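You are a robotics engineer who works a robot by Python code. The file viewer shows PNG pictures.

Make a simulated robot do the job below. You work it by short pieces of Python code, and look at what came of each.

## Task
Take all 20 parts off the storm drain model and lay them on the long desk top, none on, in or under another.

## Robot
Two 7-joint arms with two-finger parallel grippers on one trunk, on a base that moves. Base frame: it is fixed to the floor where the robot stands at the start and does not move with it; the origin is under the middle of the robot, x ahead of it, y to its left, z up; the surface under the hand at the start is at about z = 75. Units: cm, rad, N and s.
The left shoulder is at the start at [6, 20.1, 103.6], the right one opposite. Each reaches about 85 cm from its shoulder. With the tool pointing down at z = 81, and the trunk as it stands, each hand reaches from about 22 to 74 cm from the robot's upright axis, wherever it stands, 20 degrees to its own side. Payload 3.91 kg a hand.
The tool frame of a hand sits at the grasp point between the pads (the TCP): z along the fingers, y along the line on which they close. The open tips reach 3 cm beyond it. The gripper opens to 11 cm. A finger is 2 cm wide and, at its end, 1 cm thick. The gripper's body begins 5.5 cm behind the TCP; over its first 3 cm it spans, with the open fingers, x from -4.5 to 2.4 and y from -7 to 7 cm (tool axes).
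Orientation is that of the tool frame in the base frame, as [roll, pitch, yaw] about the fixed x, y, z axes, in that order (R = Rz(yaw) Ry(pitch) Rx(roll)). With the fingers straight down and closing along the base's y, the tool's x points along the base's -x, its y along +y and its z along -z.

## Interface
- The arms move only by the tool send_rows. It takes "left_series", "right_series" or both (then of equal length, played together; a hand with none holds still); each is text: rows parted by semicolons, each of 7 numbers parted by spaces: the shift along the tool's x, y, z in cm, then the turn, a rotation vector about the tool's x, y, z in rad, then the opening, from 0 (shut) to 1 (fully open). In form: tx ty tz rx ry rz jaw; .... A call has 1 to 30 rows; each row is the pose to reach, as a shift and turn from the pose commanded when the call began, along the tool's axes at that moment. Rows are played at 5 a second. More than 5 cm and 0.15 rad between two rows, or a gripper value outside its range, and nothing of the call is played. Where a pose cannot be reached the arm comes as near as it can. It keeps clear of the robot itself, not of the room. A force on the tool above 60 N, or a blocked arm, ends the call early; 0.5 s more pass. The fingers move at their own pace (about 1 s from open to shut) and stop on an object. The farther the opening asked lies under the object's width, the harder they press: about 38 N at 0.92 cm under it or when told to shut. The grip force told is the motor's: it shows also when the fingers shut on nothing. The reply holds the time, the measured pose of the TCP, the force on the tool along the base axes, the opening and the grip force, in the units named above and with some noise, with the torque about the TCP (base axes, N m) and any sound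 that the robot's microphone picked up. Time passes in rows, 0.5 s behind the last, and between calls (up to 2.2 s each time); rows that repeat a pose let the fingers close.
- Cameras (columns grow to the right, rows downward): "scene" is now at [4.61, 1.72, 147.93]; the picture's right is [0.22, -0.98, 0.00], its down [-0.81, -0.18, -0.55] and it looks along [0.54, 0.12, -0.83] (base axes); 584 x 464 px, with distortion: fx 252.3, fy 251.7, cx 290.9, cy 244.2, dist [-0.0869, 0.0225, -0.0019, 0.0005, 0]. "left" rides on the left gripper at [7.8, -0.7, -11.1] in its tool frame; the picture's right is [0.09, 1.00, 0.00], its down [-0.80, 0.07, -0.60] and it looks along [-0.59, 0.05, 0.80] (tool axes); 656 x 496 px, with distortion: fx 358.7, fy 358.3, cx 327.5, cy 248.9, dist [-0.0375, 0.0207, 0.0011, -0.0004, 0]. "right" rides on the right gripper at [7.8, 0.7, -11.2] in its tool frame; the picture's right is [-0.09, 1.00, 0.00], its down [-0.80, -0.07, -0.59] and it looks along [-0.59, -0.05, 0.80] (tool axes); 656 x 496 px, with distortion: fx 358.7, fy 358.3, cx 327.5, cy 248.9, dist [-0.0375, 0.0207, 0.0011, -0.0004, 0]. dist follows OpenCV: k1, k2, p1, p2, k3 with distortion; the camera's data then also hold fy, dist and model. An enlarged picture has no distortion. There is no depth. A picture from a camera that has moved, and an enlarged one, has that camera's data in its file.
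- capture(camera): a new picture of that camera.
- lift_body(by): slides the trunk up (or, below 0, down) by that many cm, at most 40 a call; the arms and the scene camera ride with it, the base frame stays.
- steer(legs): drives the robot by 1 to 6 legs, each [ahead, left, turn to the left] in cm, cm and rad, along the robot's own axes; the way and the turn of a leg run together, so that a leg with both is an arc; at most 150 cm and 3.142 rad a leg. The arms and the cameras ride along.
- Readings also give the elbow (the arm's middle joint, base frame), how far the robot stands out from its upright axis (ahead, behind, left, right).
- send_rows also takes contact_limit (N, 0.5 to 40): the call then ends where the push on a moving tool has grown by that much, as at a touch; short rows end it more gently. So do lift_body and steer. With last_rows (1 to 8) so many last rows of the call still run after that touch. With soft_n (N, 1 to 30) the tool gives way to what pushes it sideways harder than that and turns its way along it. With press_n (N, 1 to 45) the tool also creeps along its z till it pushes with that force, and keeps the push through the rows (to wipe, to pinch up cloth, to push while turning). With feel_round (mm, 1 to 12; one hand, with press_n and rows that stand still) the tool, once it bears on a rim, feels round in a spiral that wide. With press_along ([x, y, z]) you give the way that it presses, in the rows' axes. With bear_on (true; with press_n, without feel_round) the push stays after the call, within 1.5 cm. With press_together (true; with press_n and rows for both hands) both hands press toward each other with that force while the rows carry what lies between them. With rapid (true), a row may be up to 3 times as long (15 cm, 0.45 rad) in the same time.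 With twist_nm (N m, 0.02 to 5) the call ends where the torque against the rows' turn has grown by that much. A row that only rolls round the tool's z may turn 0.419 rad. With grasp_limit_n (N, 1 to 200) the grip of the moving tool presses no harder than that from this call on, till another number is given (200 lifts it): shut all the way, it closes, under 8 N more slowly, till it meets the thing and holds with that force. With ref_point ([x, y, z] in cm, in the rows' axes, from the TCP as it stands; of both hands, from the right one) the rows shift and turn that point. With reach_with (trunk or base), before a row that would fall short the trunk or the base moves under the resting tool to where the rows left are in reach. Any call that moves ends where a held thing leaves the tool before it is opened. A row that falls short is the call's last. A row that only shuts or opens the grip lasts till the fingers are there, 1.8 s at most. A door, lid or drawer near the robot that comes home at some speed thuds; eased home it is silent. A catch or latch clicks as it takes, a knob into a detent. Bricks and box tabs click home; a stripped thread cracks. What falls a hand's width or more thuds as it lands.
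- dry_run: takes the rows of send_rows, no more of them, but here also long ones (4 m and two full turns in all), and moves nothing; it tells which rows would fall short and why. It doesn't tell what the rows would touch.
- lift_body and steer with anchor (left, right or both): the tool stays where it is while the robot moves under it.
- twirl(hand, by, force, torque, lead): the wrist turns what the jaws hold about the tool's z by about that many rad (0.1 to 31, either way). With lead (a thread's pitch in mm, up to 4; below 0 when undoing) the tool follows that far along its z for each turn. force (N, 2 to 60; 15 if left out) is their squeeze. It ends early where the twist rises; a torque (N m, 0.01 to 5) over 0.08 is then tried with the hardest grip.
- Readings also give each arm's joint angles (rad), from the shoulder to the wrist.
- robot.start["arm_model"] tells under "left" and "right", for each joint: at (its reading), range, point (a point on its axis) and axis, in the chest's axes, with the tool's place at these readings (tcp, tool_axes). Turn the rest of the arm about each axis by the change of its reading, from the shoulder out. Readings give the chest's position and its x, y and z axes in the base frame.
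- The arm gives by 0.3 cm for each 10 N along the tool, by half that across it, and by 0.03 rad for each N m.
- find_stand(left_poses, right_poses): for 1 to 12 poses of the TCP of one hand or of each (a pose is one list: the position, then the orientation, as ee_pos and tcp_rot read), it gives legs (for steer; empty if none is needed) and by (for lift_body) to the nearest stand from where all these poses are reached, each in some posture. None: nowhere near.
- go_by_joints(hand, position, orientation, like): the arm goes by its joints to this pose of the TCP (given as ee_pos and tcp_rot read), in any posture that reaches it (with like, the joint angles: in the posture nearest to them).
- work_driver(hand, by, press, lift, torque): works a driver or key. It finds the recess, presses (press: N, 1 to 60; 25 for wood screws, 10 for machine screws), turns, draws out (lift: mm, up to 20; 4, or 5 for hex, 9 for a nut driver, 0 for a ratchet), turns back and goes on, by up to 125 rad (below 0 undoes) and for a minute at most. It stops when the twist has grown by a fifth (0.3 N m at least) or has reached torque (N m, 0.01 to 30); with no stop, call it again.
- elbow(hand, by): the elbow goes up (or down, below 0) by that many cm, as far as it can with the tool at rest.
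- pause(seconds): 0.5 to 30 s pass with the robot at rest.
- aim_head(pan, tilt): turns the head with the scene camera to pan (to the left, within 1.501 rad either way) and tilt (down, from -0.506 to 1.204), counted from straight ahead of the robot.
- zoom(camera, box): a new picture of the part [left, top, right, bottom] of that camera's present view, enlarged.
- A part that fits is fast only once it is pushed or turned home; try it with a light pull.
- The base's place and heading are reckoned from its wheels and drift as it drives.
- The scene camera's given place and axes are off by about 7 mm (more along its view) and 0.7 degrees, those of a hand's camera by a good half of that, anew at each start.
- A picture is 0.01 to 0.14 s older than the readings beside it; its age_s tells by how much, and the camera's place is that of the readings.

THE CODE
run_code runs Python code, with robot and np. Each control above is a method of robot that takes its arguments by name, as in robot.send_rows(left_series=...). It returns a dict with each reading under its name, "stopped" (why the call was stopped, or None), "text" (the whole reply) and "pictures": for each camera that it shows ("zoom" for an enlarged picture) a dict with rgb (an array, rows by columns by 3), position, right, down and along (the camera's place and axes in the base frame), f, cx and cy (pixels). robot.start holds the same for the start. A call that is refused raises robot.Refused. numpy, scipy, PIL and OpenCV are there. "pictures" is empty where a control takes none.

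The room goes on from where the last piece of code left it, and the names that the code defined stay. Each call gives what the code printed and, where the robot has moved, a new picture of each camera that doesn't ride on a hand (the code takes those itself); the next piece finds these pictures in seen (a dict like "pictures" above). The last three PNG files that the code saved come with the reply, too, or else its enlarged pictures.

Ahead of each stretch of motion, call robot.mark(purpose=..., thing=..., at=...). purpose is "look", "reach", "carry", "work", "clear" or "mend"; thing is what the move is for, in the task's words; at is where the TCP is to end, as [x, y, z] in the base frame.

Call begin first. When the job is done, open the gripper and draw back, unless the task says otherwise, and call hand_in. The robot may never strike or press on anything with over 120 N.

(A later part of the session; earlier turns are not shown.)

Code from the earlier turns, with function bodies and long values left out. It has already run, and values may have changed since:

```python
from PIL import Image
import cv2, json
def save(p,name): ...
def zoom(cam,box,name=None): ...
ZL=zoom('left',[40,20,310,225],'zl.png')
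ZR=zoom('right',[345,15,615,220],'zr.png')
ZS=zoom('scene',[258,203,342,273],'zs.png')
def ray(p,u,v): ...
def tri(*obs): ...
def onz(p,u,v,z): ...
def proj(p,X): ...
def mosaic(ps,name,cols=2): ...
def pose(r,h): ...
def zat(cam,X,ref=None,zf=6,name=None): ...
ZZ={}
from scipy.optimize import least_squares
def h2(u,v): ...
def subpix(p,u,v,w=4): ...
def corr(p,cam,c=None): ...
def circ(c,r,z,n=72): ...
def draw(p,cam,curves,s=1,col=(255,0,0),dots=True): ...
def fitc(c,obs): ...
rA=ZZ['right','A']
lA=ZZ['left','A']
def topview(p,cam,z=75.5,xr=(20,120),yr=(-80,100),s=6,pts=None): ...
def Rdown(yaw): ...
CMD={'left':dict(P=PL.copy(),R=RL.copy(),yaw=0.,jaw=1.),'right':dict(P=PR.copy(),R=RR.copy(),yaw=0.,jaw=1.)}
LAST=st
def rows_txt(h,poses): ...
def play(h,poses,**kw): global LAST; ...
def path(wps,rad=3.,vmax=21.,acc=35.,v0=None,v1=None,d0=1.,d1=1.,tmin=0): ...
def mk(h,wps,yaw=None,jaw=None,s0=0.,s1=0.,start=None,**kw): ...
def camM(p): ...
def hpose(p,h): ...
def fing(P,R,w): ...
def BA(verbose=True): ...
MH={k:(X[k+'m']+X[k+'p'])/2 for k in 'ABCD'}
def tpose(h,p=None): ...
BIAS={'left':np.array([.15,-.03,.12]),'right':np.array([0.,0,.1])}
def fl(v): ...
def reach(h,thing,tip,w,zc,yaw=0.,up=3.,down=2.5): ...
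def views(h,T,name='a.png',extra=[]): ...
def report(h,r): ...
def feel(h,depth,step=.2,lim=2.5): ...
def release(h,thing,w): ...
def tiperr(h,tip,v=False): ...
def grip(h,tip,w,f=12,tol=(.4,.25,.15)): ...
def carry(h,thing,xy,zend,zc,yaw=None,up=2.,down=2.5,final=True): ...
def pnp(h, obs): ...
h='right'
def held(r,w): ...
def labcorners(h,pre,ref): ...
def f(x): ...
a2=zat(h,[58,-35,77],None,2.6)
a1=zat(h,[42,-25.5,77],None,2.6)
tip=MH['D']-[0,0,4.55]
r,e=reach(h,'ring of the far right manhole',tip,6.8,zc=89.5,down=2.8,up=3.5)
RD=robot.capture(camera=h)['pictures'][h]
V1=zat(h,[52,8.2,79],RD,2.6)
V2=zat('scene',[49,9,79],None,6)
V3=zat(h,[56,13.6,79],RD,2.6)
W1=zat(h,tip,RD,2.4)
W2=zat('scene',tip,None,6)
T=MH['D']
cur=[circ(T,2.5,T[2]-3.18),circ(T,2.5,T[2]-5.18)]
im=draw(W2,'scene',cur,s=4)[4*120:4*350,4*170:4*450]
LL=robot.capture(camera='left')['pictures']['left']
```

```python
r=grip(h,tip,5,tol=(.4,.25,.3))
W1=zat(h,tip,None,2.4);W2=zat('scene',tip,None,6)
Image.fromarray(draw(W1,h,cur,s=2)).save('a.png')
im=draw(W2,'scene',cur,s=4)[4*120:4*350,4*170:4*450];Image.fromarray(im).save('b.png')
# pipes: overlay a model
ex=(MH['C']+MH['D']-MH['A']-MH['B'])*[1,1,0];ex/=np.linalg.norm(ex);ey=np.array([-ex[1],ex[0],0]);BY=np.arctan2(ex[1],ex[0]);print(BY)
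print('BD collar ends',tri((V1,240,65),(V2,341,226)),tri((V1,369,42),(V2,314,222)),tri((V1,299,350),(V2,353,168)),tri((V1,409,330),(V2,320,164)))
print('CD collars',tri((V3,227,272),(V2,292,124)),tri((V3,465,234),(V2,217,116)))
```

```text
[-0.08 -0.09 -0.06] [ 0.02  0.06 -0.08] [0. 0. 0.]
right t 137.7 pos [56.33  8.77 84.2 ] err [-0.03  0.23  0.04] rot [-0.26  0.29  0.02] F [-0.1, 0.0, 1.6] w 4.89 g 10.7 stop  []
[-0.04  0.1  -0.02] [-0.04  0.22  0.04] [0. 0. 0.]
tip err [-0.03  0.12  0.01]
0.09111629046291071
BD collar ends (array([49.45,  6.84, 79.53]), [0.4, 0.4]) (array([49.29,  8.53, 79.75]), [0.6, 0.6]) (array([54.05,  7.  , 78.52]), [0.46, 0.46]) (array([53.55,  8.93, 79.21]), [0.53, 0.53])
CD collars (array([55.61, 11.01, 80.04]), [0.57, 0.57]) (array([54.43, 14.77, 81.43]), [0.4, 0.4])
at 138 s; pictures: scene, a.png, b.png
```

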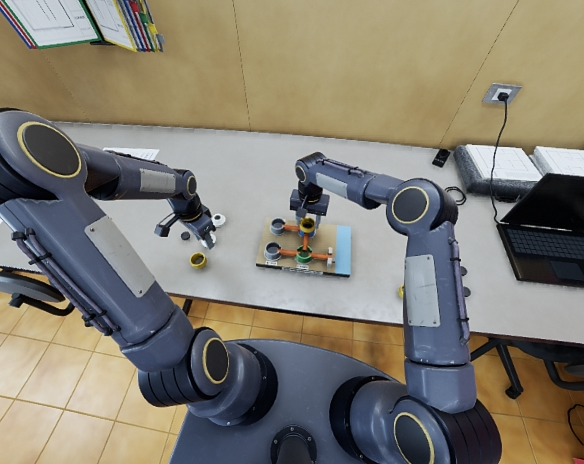

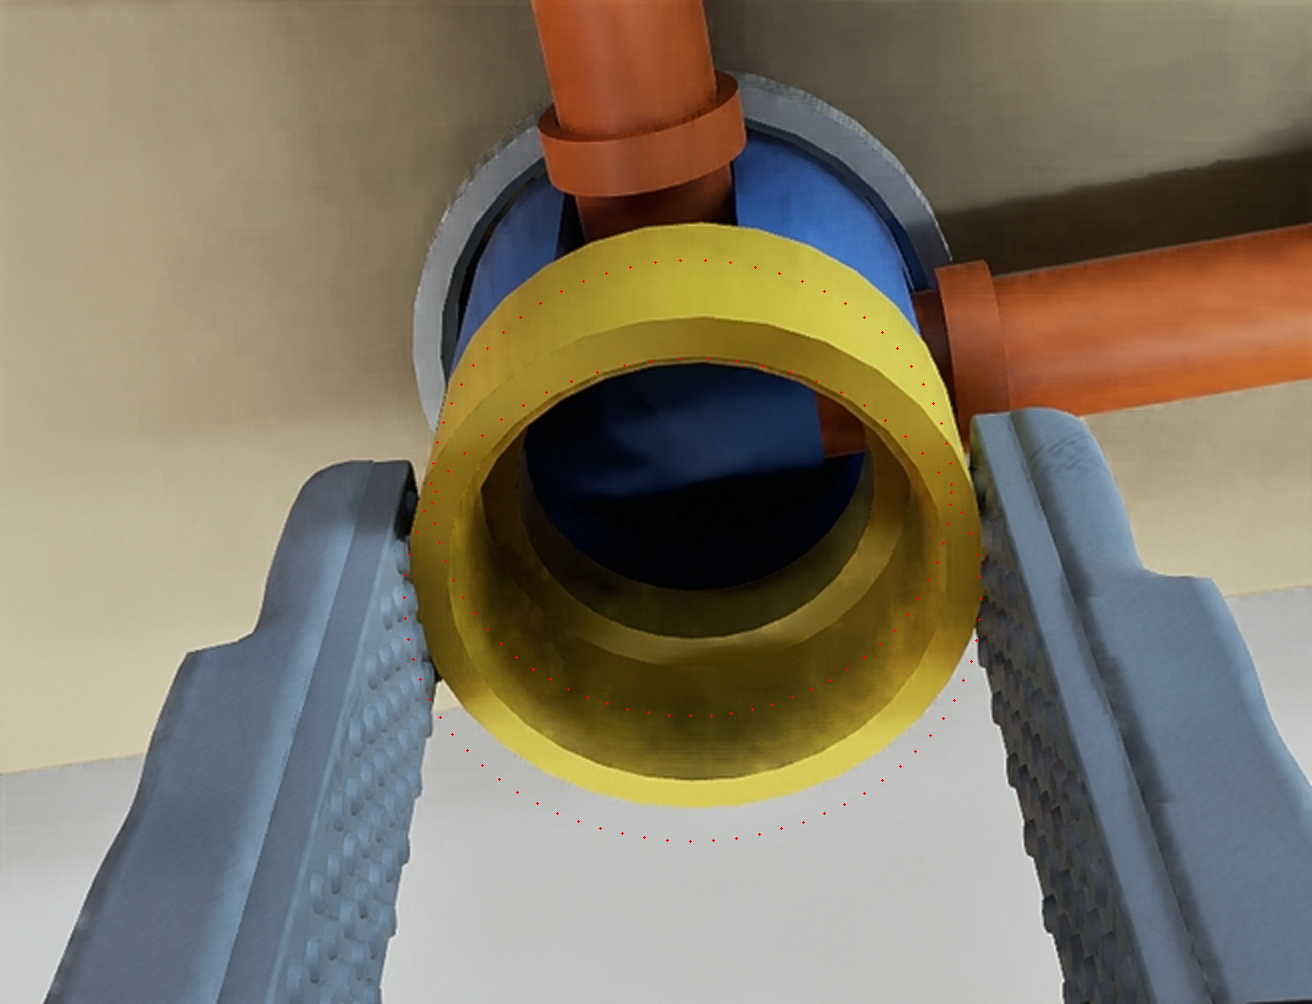

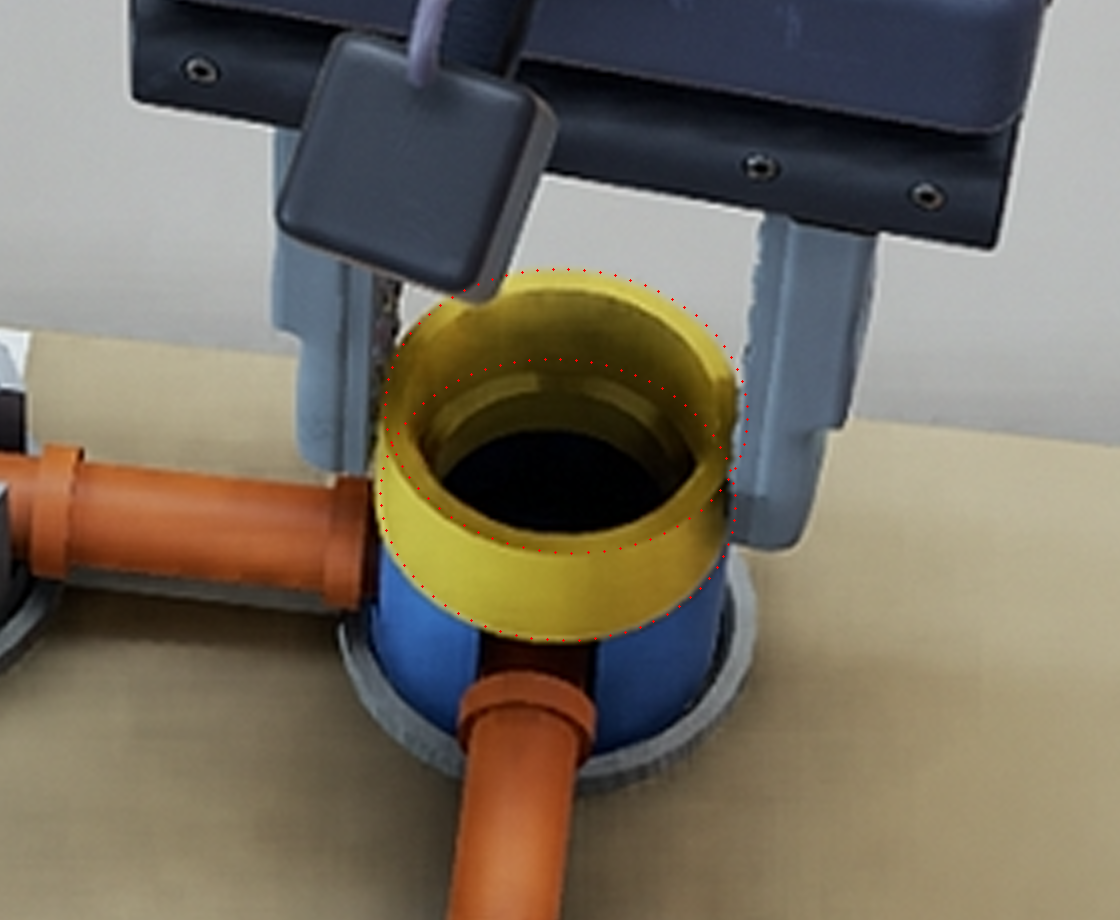

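```python
def fitpipe(c0,d,obs):
    n=np.cross([0,0,1],d)
    def f(x):
        C=np.array([c0[0],c0[1],x[1]])+n*x[0];r=[]
        for cam,p,u,v in obs:
            o,e=ray(corr(p,cam),u,v);m=np.cross(e,d);m/=np.linalg.norm(m);r.append(abs((C-o)@m)-x[2])
        return r
    s=least_squares(f,[0,79.3,.8]);return np.array([c0[0],c0[1],s.x[1]])+n*s.x[0],s.x[2],s.fun
print('BD',fitpipe((MH['B']+MH['D'])/2,ex,[('left',ZL,287,250),('left',ZL,303,310),('left',ZL,320,240),('left',ZL,337,305),('right',ZR,242,285),('right',ZR,241,335),('right',ZR,274,300),('right',ZR,274,335)]))
print('AB',fitpipe((MH['B']+MH['A'])/2,ey,[('left',lA,80,187),('left',lA,80,280),('right',rA,40,232),('right',rA,40,325),('scene',ZS,*h2(435,621)),('scene',ZS,*h2(430,685))]))
print('CD',fitpipe((MH['C']+MH['D'])/2,ey,[('left',ZZ['left','C'],130,127),('left',ZZ['left','C'],130,204),('scene',ZS,*h2(485,298)),('scene',ZS,*h2(482,357))]))
print('out',fitpipe(MH['B']-5*ey,ey,[('right',ZR,140,194),('right',ZR,145,231),('scene',ZS,*h2(845,668)),('scene',ZS,*h2(840,733))]))
print('out collars',[ (onz(corr(ZS,'scene'),*h2(*uv),79.2)-MH['B'])@ey for uv in ((768,657),(921,671))])
print('headwall top',tri((corr(ZL,'left'),31,91),(corr(ZR,'right'),51,148),(corr(ZS,'scene'),*h2(994,800))))
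```

```text
BD (array([51.45,  8.18, 78.94]), np.float64(0.7461859243683698), array([-0.01,  0.05,  0.02,  0.02, -0.02, -0.01, -0.05,  0.01]))
AB (array([46.02, 12.68, 78.95]), np.float64(0.7575788874414582), array([-0.01, -0.01, -0.02, -0.01,  0.02,  0.02]))
CD (array([55.97, 13.59, 79.03]), np.float64(0.7667949498303939), array([ 0.,  0., -0., -0.]))
out (array([46.82,  2.7 , 79.15]), np.float64(0.7732007428567426), array([-0.01, -0.01,  0.01,  0.01]))
out collars [np.float64(-3.14565640114858), np.float64(-6.849669045973116)]
headwall top (array([44.07, -1.27, 80.28]), [0.23, 0.4, 0.18])
at 138 s; pictures: none, as the robot has not moved
```

```python
r=carry(h,'ring of the far right manhole',(50,-25.5),79.27,zc=89,down=3);held(r,5)
a1=zat(h,[50,-25.5,77],None,2.6)
release(h,'ring of the far right manhole',6.8)
V2=zat('scene',[50,10,79],None,6)
cur=[circ(MH[k],2.5,80.58) for k in 'ABCD']+[np.linspace([*MH[a][:2],79.76],[*MH[b][:2],79.76],20) for a,b in ('AB','CD','BD')]
Image.fromarray(draw(V2,'scene',cur,s=2)).save('a.png');mosaic([a1],'b.png',1)
```

```text
right t 141.4 pos [ 49.95 -25.49  79.23] err [-0.05  0.01 -0.04] rot [-0.15  0.17 -0.09] F [-1.0, 0.9, 2.8] w 4.89 g 10.2 stop  []
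16 rows; true [ 50.04 -25.55  79.42]
right t 142.1 pos [ 50.09 -25.7   79.22] err [ 0.09 -0.2  -0.05] rot [-0.15  0.29 -0.09] F [0.7, 0.4, 0.8] w 6.8 g 0.1 stop  []
b.png 502 656
at 142 s; pictures: scene, a.png, b.png
```

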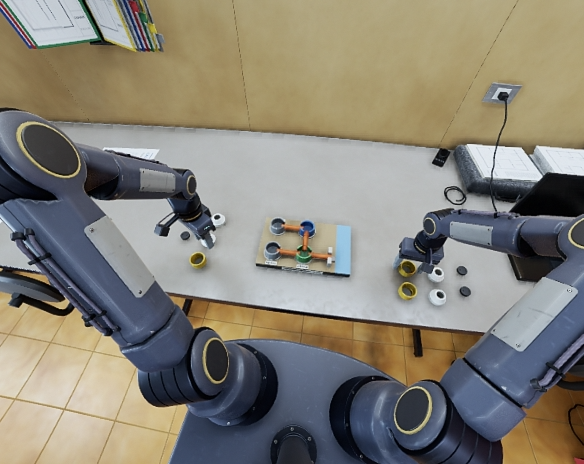

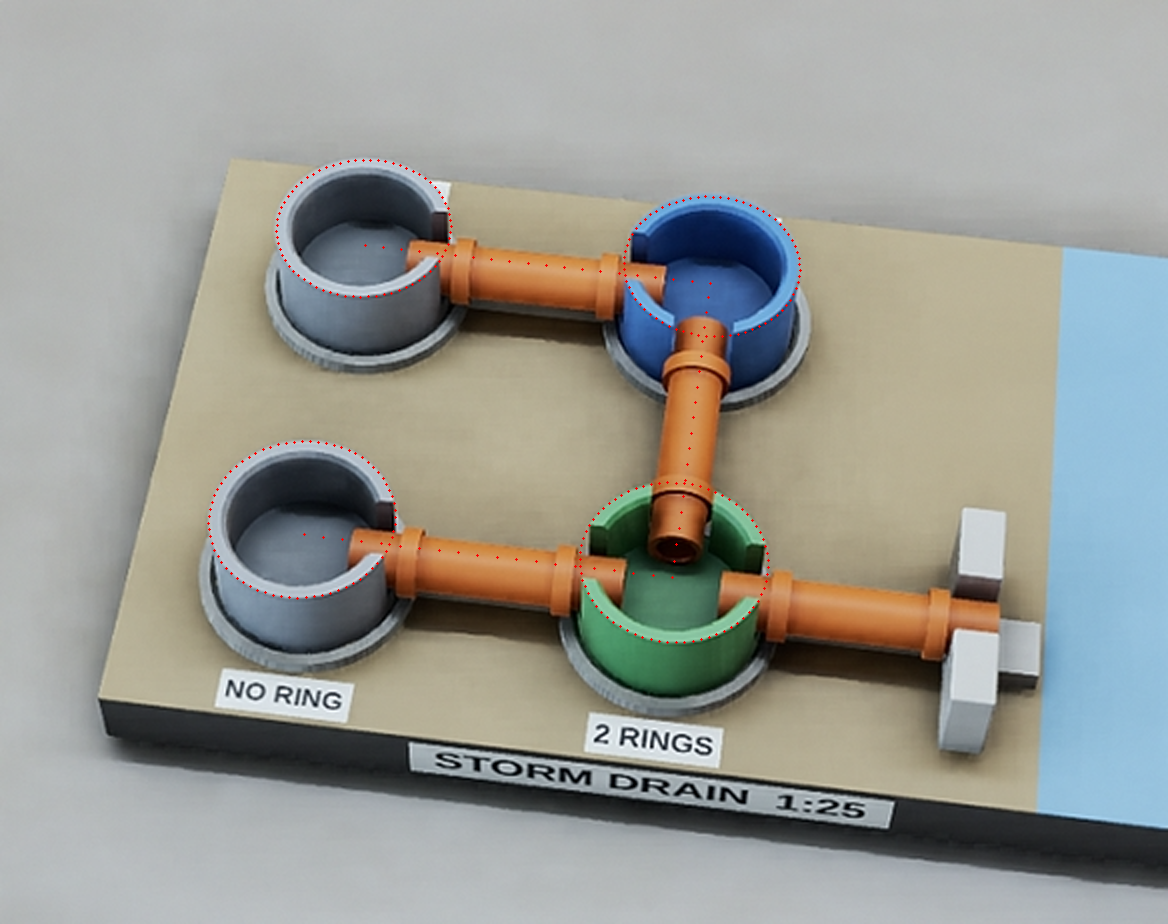

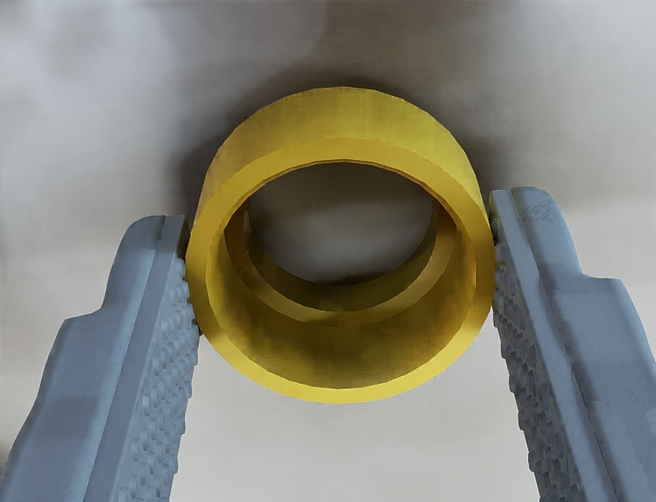

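```python
tip=np.array([51.45,8.2,78.5])
r,e=reach(h,'pipe between the green and blue bases',tip,3.6,zc=88,yaw=BY,down=3.2,up=3.2)
def pipecheck(h,zc=79.):
    p=zat(h,CMD[h]['P']-[0,0,2.5],None,2.6);q=corr(p,h);P,R=tpose(h,p);t=P+3*R[:,2]
    im=p['rgb'].astype(float);m=((im[...,0]>1.45*im[...,1])&(im[...,0]>60)).astype(np.float32);out=[]
    for a in (-1.2,-.6,0,.6,1.2):
        s=np.linspace(-1.6,1.6,161);W=t+R[:,0]*a+np.outer(s,R[:,1]);W[:,2]=zc
        uv=proj(q,W).astype(np.float32);v=cv2.remap(m,uv[None,:,0],uv[None,:,1],cv2.INTER_LINEAR)[0]>.5
        out.append((a,(s[v].min()+s[v].max())/2,s[v].max()-s[v].min()))
    out=np.array(out);k,b=np.polyfit(out[:,0],out[:,1],1);print('pipe offset along tool y',round(b,3),'angle',round(k,3),'widths',out[:,2])
    return b*R[:,1],k,draw(p,h,fing(P,R,LAST[h+'_grip_width']),dots=False)
off,k,im=pipecheck(h)
mosaic([im,zat('scene',tip,None,6)],'a.png')
```

```text
right t 145.3 pos [51.45  8.25 81.35] err [ 0.08  0.11 -0.06] rot [-0.18  0.33  0.14] F [-0.6, 0.3, -0.9] w 3.59 g 0.1 stop  []
14 rows; tip err [ 0.11  0.07 -0.01] true-read [0.24 0.05 0.17]
pipe offset along tool y -0.084 angle -0.047 widths [1.48 1.32 1.32 1.2  1.28]
a.png 502 656
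at 145 s; pictures: scene, a.png
```

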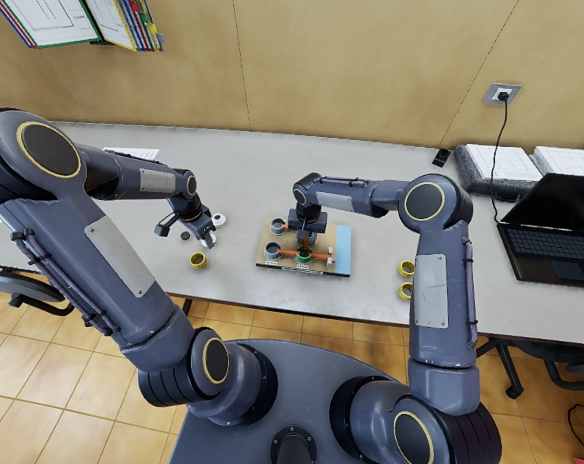

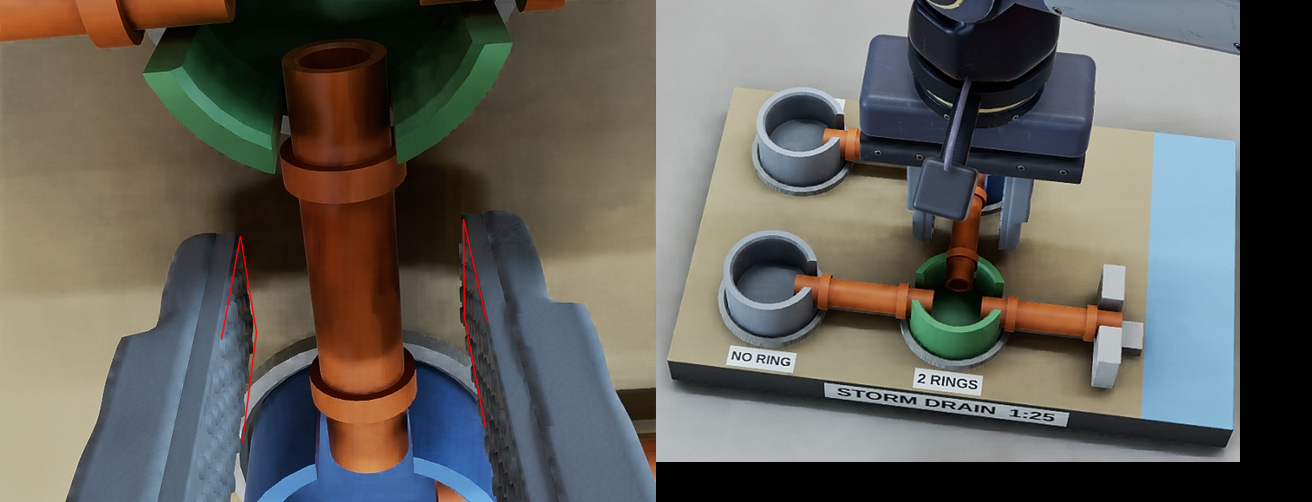

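```python
r=grip(h,tip,1.5,f=10,tol=(.5,.25,.3));held(r,1.5)
a0=zat(h,tip,None,2.6)
def carry(h,thing,xy,zend,zc,yaw=None,up=2.,down=2.5,final=True,d0=1.):
    c=CMD[h]['P'];tgt=np.array([xy[0],xy[1],zend]);L=np.linalg.norm((tgt-c)[:2])
    robot.mark(purpose='carry',thing=thing,at=fl(tgt-[0,0,0 if final else .5]))
    ps=mk(h,[[c[0],c[1],zc],[xy[0],xy[1],zc],tgt],yaw=yaw,s0=up+.5,s1=down,rad=[(max(zc-c[2]-up,.5),min(L/2,7)),(L/2,max(zc-zend-down,.5))],v0=4.5,d0=d0,v1=1.6 if final else 6,d1=.7 if final else 1.2)
    r=play(h,ps);print(len(ps),'rows; true',tpose(h)[0]);return r
r=carry(h,'pipe between the green and blue bases',(60,-25),79.15,zc=88,up=3,down=3,final=False,d0=2.4);held(r,1.5)
r=feel(h,1.05,step=.15,lim=2.2)
a1=zat(h,[60,-25,76],None,2.6)
mosaic([a0,a1,zat('scene',[50,10,79],None,6),zat('scene',[60,-25,76],None,6)],'a.png')
```

```text
[0.23 0.1  0.02] [ 0.06  0.1  -0.06] [0. 0. 0.]
right t 147.2 pos [51.54  8.36 81.45] err [0.17 0.22 0.04] rot [-0.12  0.33  0.14] F [0.1, 0.2, 0.5] w 1.46 g 9.0 stop  []
[0.08 0.09 0.03] [0.15 0.21 0.04] [0. 0. 0.]
tip err [0.08 0.11 0.03]
right t 151.3 pos [ 60.02 -24.95  79.18] err [0.02 0.05 0.03] rot [-0.12  0.33  0.14] F [0.4, 0.6, 0.0] w 1.46 g 8.8 stop  []
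16 rows; true [ 60.02 -24.95  79.25]
right t 153.4 pos [ 59.97 -25.07  78.37] err [-0.03 -0.07  0.27] rot [-0.12  0.33  0.14] F [0.1, 0.0, 0.7] w 1.46 g 8.9 stop stopped in row 7 (right hand): the force on the tool changed by as much as  []
true [ 60.02 -24.95  78.5 ]
a.png 502 656
at 153 s; pictures: scene, a.png
```

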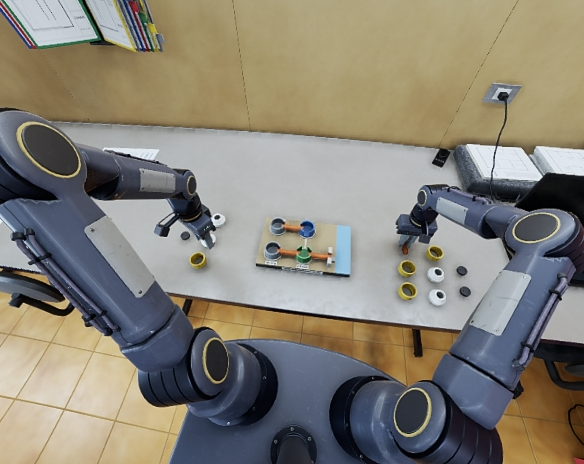

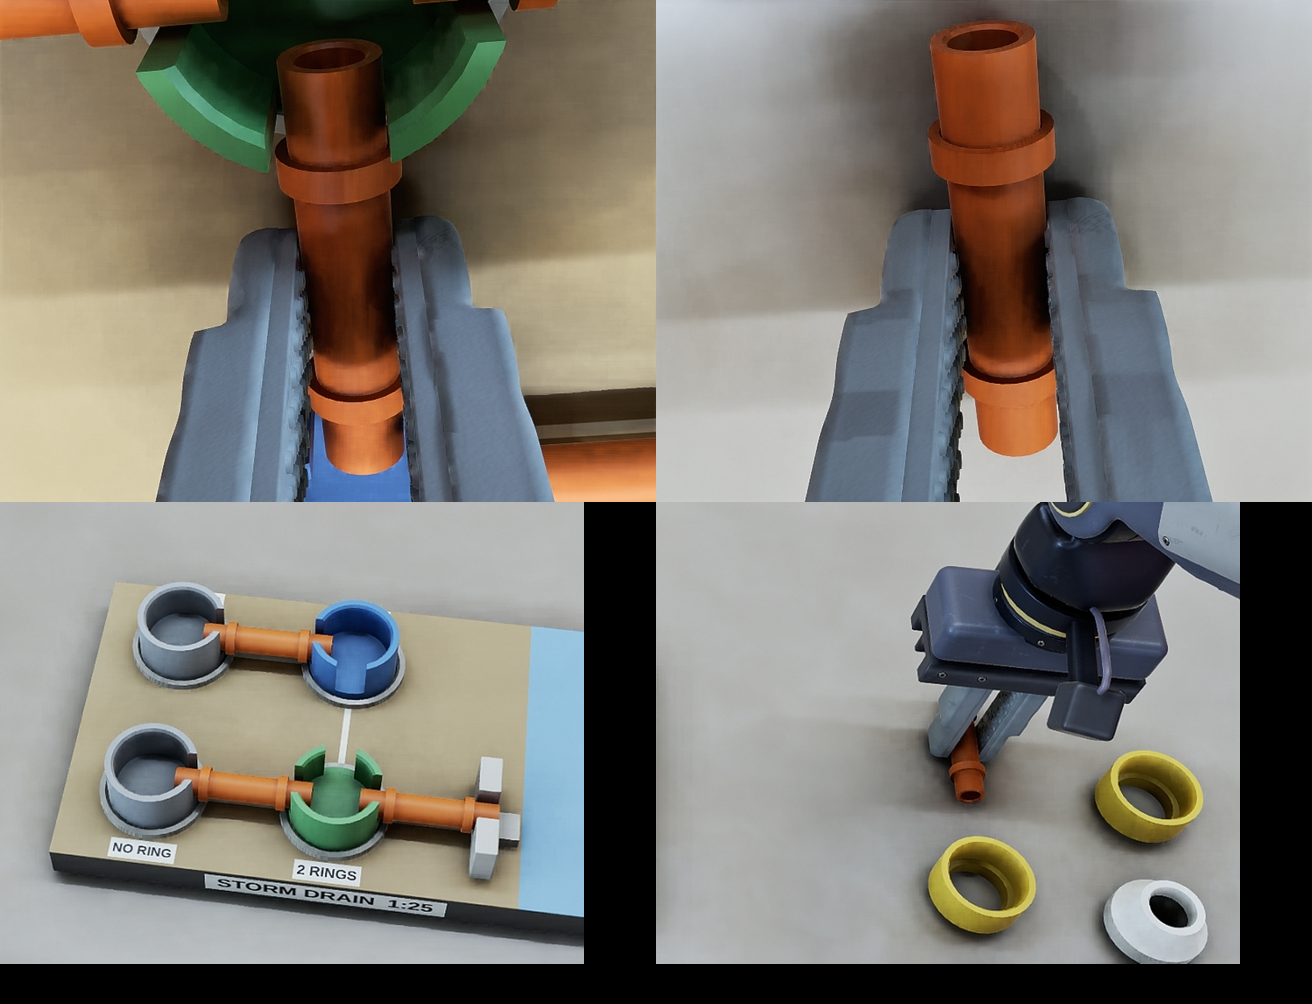

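```python
release(h,'pipe between the green and blue bases',3.6)
a1=zat(h,[60,-25,76],None,2.6);s1=zat('scene',[60,-25,76],None,6)
tip=np.array([46.9,2.72,78.5])
r,e=reach(h,'outfall pipe',tip,3.6,zc=88,yaw=BY+np.pi/2,down=3.,up=2.5)
off,k,im=pipecheck(h)
print(r[h+'_joint angles'])
mosaic([im,a1,s1,zat('scene',[60,-25,76],None,6)],'a.png')
```

```text
right t 153.9 pos [ 59.97 -25.08  78.4 ] err [-0.03 -0.08  0.03] rot [-0.12  0.33  0.14] F [-0.5, -0.5, -0.2] w 3.65 g 0.0 stop  []
right t 158.2 pos [46.83  2.72 81.4 ] err [ 0.01  0.06 -0.01] rot [-0.07  0.09 -0.08] F [0.4, -0.8, -0.3] w 3.65 g 0.0 stop  []
16 rows; tip err [-0.12  0.05 -0.08] true-read [-0.22  0.07 -0.08]
pipe offset along tool y 0.048 angle 0.01 widths [1.46 1.46 1.46 1.46 1.48]
[-0.101, 1.136, 0.562, 1.546, -1.033, 1.028, -0.475]
a.png 502 656
at 158 s; pictures: scene, a.png
```

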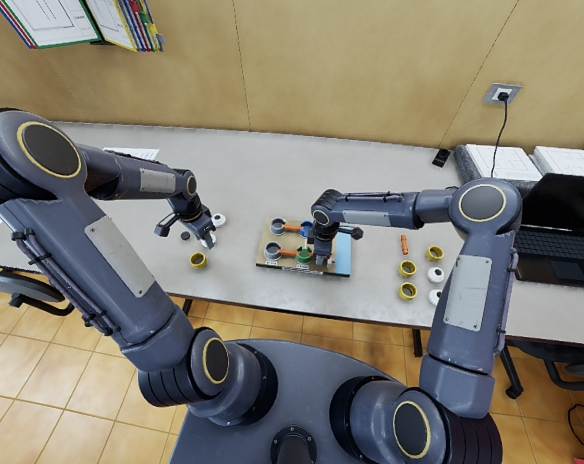

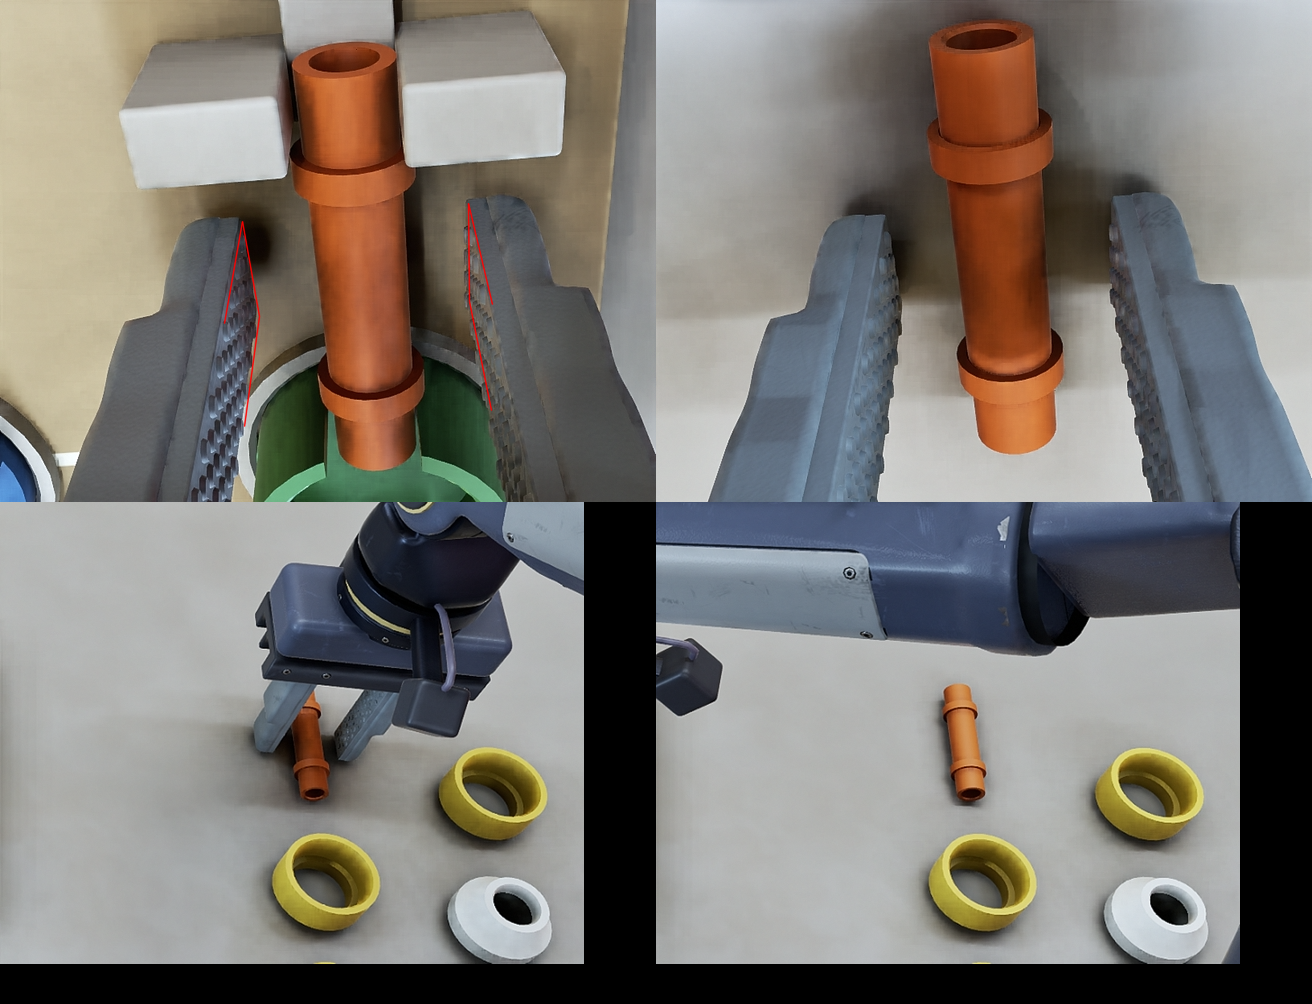

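```python
r=grip(h,tip,1.5,f=10,tol=(.5,.25,.3));held(r,1.5)
r=carry(h,'outfall pipe',(59,-15),78.42,zc=87.5,up=3,down=3,d0=2.4,yaw=BY+np.pi/4+.1);held(r,1.5)
a0=zat(h,[59,-15,76],None,2.6)
release(h,'outfall pipe',3.6)
a1=zat(h,[59,-15,76],None,2.6)
c=CMD[h]['P'];tgt=np.array([58.5,-13.5,86.5])
robot.mark(purpose='clear',thing='outfall pipe',at=fl(tgt))
r=play(h,mk(h,[[c[0],c[1],85],tgt],yaw=BY+np.pi/4,jaw=6.8/11,s0=2,rad=[(3,2)]))
V2=zat('scene',[50,10,79],None,6)
mosaic([a0,a1,zat(h,[59,-15,76],None,2.6),draw(V2,'scene',cur)],'a.png')
```

```text
[-0.3   0.07 -0.18] [ 0.01  0.06 -0.01] [0. 0. 0.]
right t 160.3 pos [46.92  2.77 81.35] err [ 0.1   0.11 -0.06] rot [-0.18  0.08 -0.02] F [-0.2, 0.9, 0.3] w 1.43 g 7.8 stop  []
[-0.15  0.1  -0.09] [ 0.1   0.1  -0.06] [0. 0. 0.]
tip err [-0.03  0.07 -0.06]
right t 163.5 pos [ 58.83 -15.01  78.2 ] err [-0.17 -0.01 -0.22] rot [-0.08  0.09  0.  ] F [0.7, 0.6, 1.8] w 1.43 g 7.4 stop  []
15 rows; true [ 58.86 -14.83  78.27]
right t 164.3 pos [ 58.96 -15.1   78.24] err [-0.04 -0.1  -0.18] rot [-0.12  0.12  0.  ] F [0.1, -0.1, -0.6] w 3.61 g 0.1 stop  []
right t 165.6 pos [ 58.52 -13.31  86.46] err [ 0.02  0.19 -0.04] rot [-0.2   0.12  0.29] F [-0.5, 0.1, -0.5] w 6.85 g 0.0 stop  []
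a.png 502 656
at 166 s; pictures: scene, a.png
```

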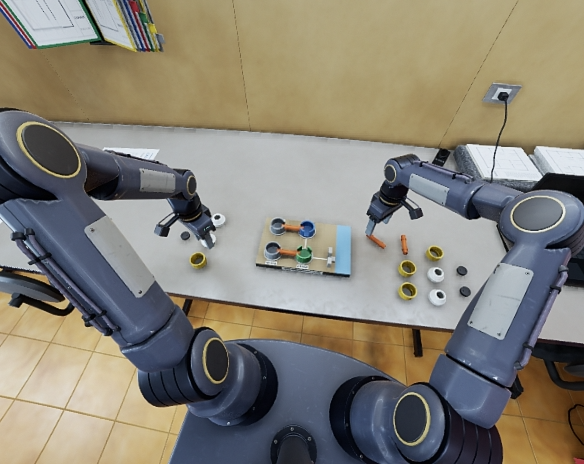

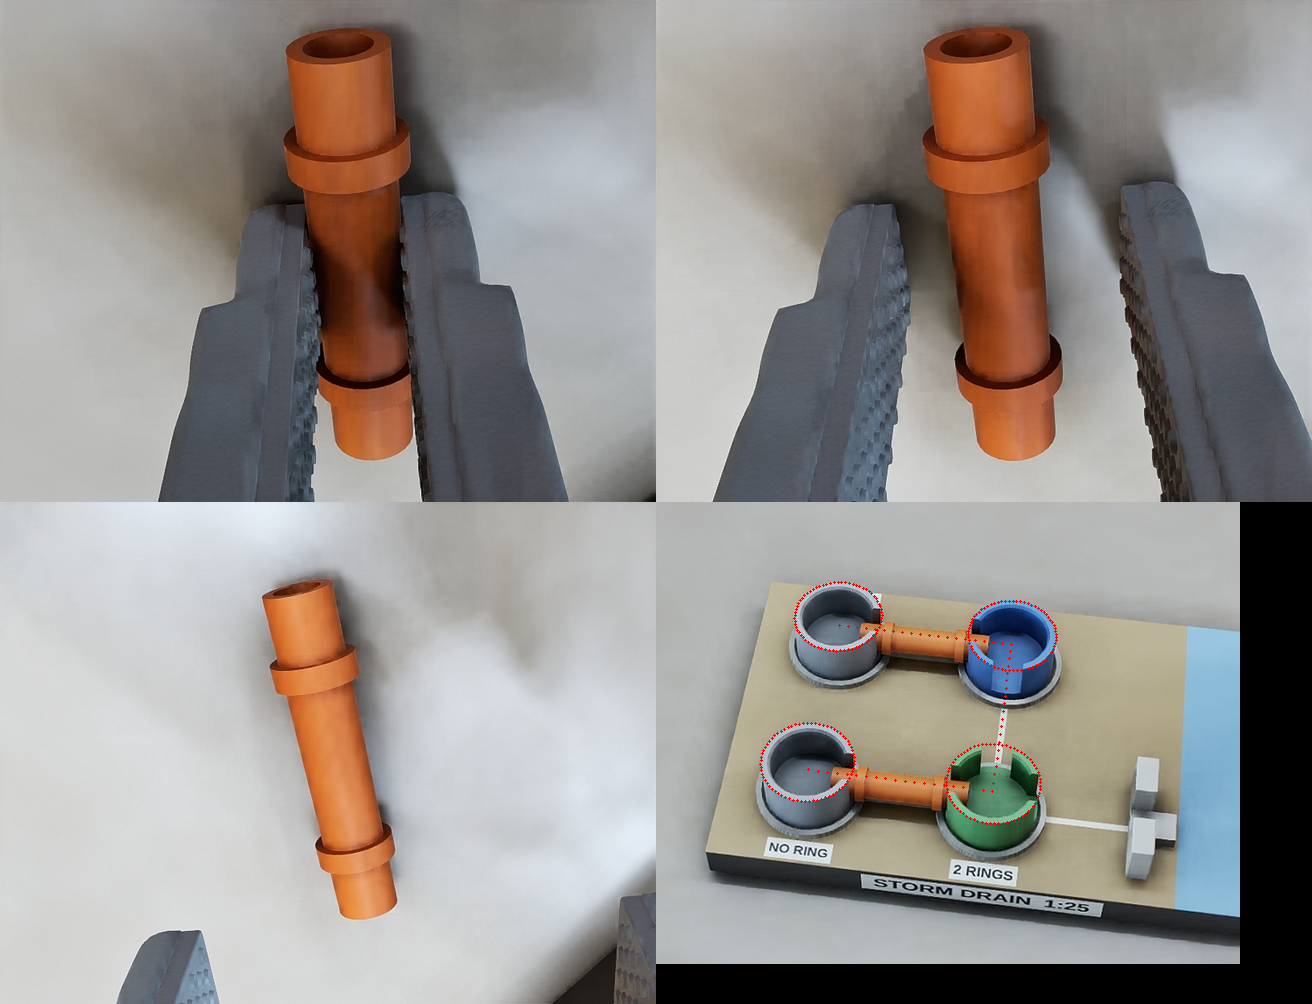

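```python
h='left'
tip=np.array([46.02,12.68,78.5]);tgt=tip+[0,0,3]-BIAS[h]
robot.mark(purpose='reach',thing='pipe between the near grey and green bases',at=fl(tgt))
ps=mk(h,[[tgt[0],tgt[1],88],tgt],yaw=BY-np.pi/2,jaw=3.6/11,s1=4,rad=[(10,3.4)],v1=6,d1=1.5)
r=play(h,ps);print(len(ps),tiperr(h,tip,True))
off,k,im=pipecheck(h)
mosaic([im,zat('scene',tip,None,6)],'a.png')
```

```text
left t 169.0 pos [45.82 12.69 81.55] err [-0.06 -0.01  0.18] rot [-0.01  0.09  0.18] F [0.9, 0.4, 0.9] w 3.57 g 0.0 stop  []
[-0.07 -0.06  0.05] [-0.06 -0.01  0.18] [0. 0. 0.]
11 [-0.05 -0.03  0.08]
pipe offset along tool y -0.018 angle -0.003 widths [1.5  1.48 1.48 1.48 1.48]
a.png 502 656
at 169 s; pictures: scene, a.png
```

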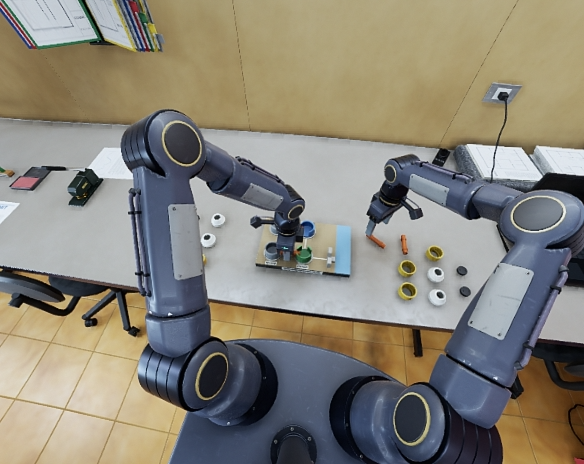

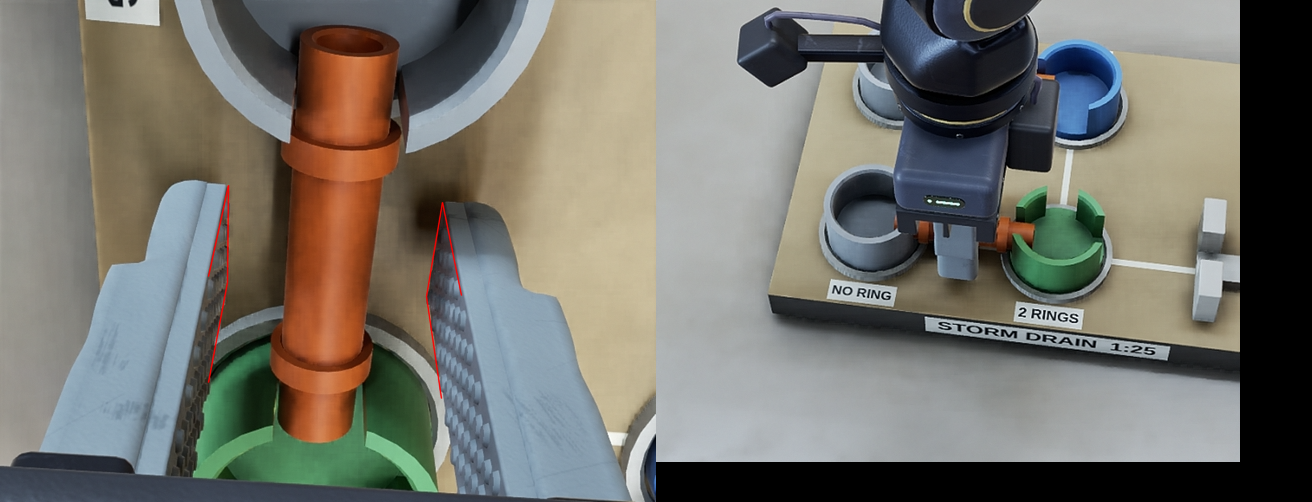

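```python
r=grip(h,tip,1.5,f=10,tol=(.5,.25,.3));held(r,1.5)
r=carry(h,'pipe between the near grey and green bases',(54.5,31),78.36,zc=87.5,up=3,down=3,d0=2.4);held(r,1.5)
a0=zat(h,[54.5,31,76],None,2.6)
release(h,'pipe between the near grey and green bases',3.6)
a1=zat(h,[54.5,31,76],None,2.6)
tip=np.array([55.95,13.59,78.5])
r,e=reach(h,'pipe between the far grey and blue bases',tip,3.6,zc=87.5,yaw=BY-np.pi/2,down=3.2,up=3.)
off,k,im=pipecheck(h)
mosaic([im,a0,a1,zat('scene',[52,20,77],None,5)],'a.png')
```

```text
[-0.07 -0.06  0.05] [-0.06 -0.01  0.18] [0. 0. 0.]
left t 170.9 pos [45.78 12.74 81.52] err [-0.1   0.04  0.15] rot [-0.01  0.15  0.18] F [0.0, -0.1, 0.4] w 1.44 g 9.4 stop  []
[-0.13  0.21  0.2 ] [-0.11  0.04  0.15] [0. 0. 0.]
tip err [-0.09  0.1   0.13]
left t 174.3 pos [54.42 30.98 78.5 ] err [-0.08 -0.02  0.14] rot [-0.01  0.09  0.18] F [-0.8, 0.7, 2.5] w 1.44 g 9.5 stop  []
15 rows; true [54.35 31.09 78.66]
left t 175.1 pos [54.38 31.07 78.35] err [-0.12  0.07 -0.01] rot [-0.01  0.15  0.18] F [0.9, 0.2, 0.1] w 3.63 g 0.1 stop  []
left t 177.8 pos [55.75 13.75 81.23] err [-0.06  0.14 -0.14] rot [0.1  0.16 0.18] F [-0.3, 0.9, -1.2] w 3.63 g 0.0 stop  []
11 rows; tip err [-0.07  0.06 -0.1 ] true-read [ 0.1  -0.14  0.14]
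pipe offset along tool y 0.062 angle -0.003 widths [1.46 1.48 1.48 1.48 1.48]
a.png 502 656
at 178 s; pictures: scene, a.png
```

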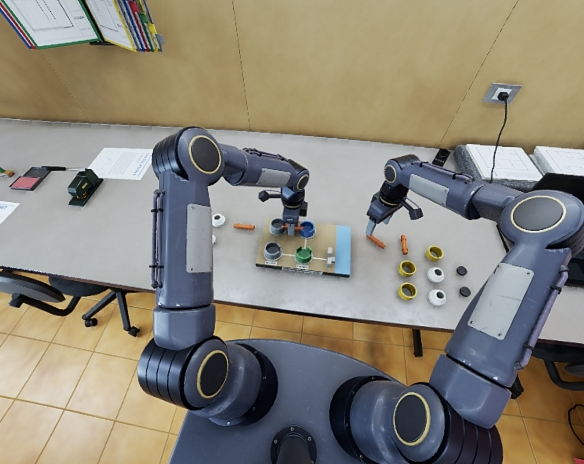

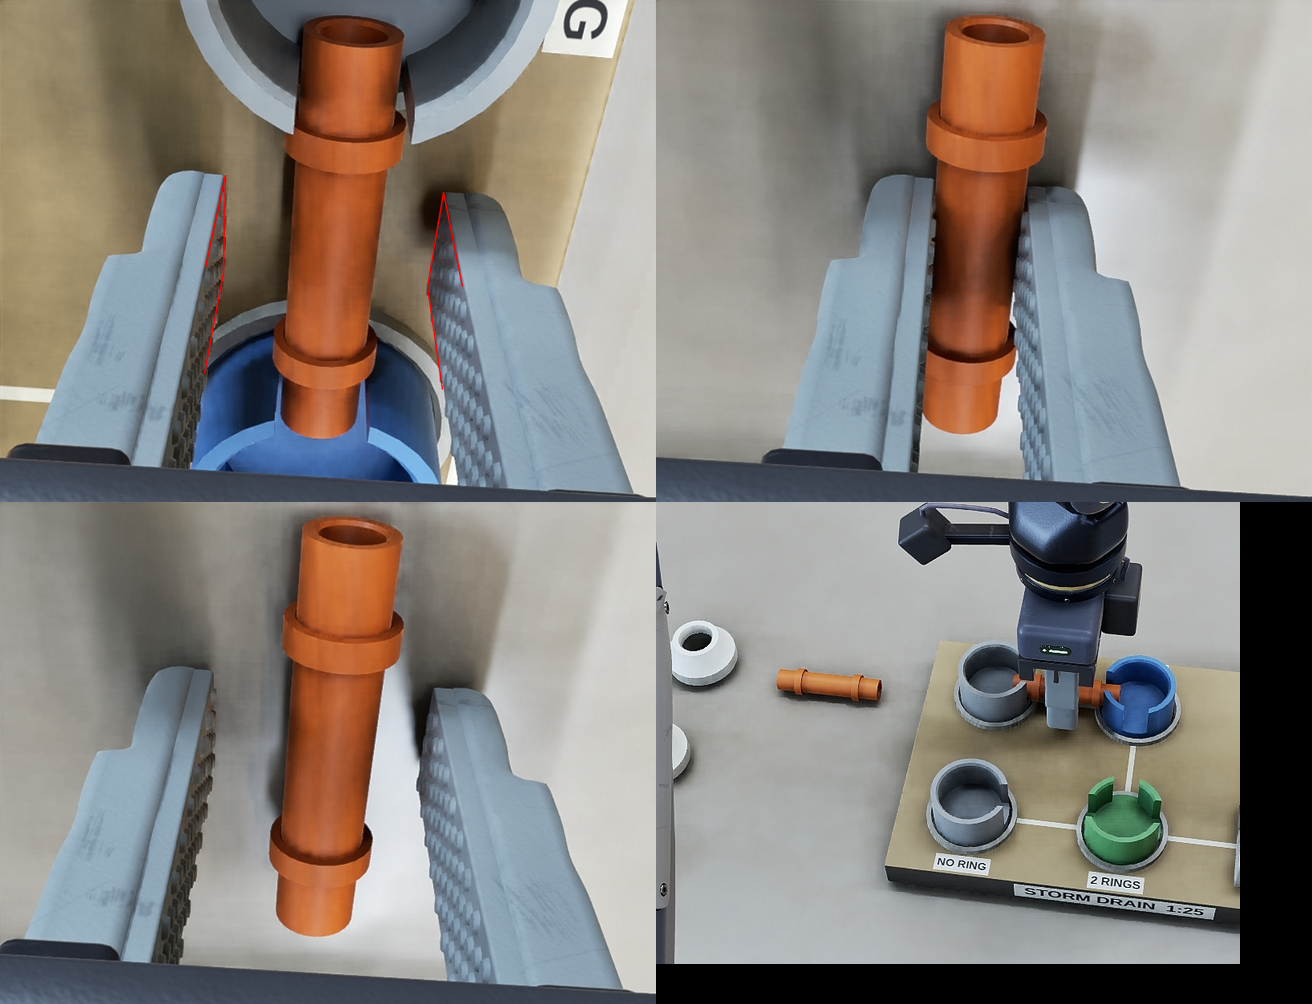

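```python
r=grip(h,tip,1.5,f=10,tol=(.5,.25,.3));held(r,1.5)
r=carry(h,'pipe between the far grey and blue bases',(61,31.5),78.33,zc=87.5,up=3,down=3,d0=2.4);held(r,1.5)
a0=zat(h,[61,31.5,76],None,2.6)
release(h,'pipe between the far grey and blue bases',3.6)
a1=zat(h,[61,31.5,76],None,2.6)
tip=np.array([*MH['C'][:2],79.0])
r,e=reach(h,'grey base of the far left manhole',tip,6.8,zc=87.5,yaw=BY-np.pi/2,down=3.2,up=2.5)
views(h,tip,extra=[a0,a1])
```

```text
[-0.11  0.02 -0.13] [-0.07  0.15 -0.14] [0. 0. 0.]
left t 180.0 pos [55.67 13.6  81.47] err [-0.14 -0.01  0.1 ] rot [0.08 0.33 0.18] F [0.3, -0.2, 0.3] w 1.45 g 8.4 stop  []
[-0.16 -0.04  0.04] [-0.16 -0.01  0.1 ] [0. 0. 0.]
tip err [-0.12 -0.02  0.05]
left t 183.1 pos [61.11 31.57 78.5 ] err [0.11 0.07 0.17] rot [-0.19  0.19  0.23] F [0.4, 0.2, 2.2] w 1.45 g 8.7 stop  []
14 rows; true [61.15 31.54 78.48]
left t 183.9 pos [61.07 31.53 78.25] err [ 0.07  0.03 -0.08] rot [-0.2   0.3   0.23] F [-0.7, -0.3, -0.6] w 3.6 g 0.0 stop  []
left t 186.5 pos [55.26 18.58 81.89] err [-0.13 -0.02  0.02] rot [-0.19  0.19  0.23] F [0.4, -0.5, 1.0] w 6.83 g 0.1 stop  []
10 rows; tip err [-0.11  0.07  0.04] true-read [0.11 0.22 0.19]
a.png 502 656
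at 186 s; pictures: scene, a.png
```

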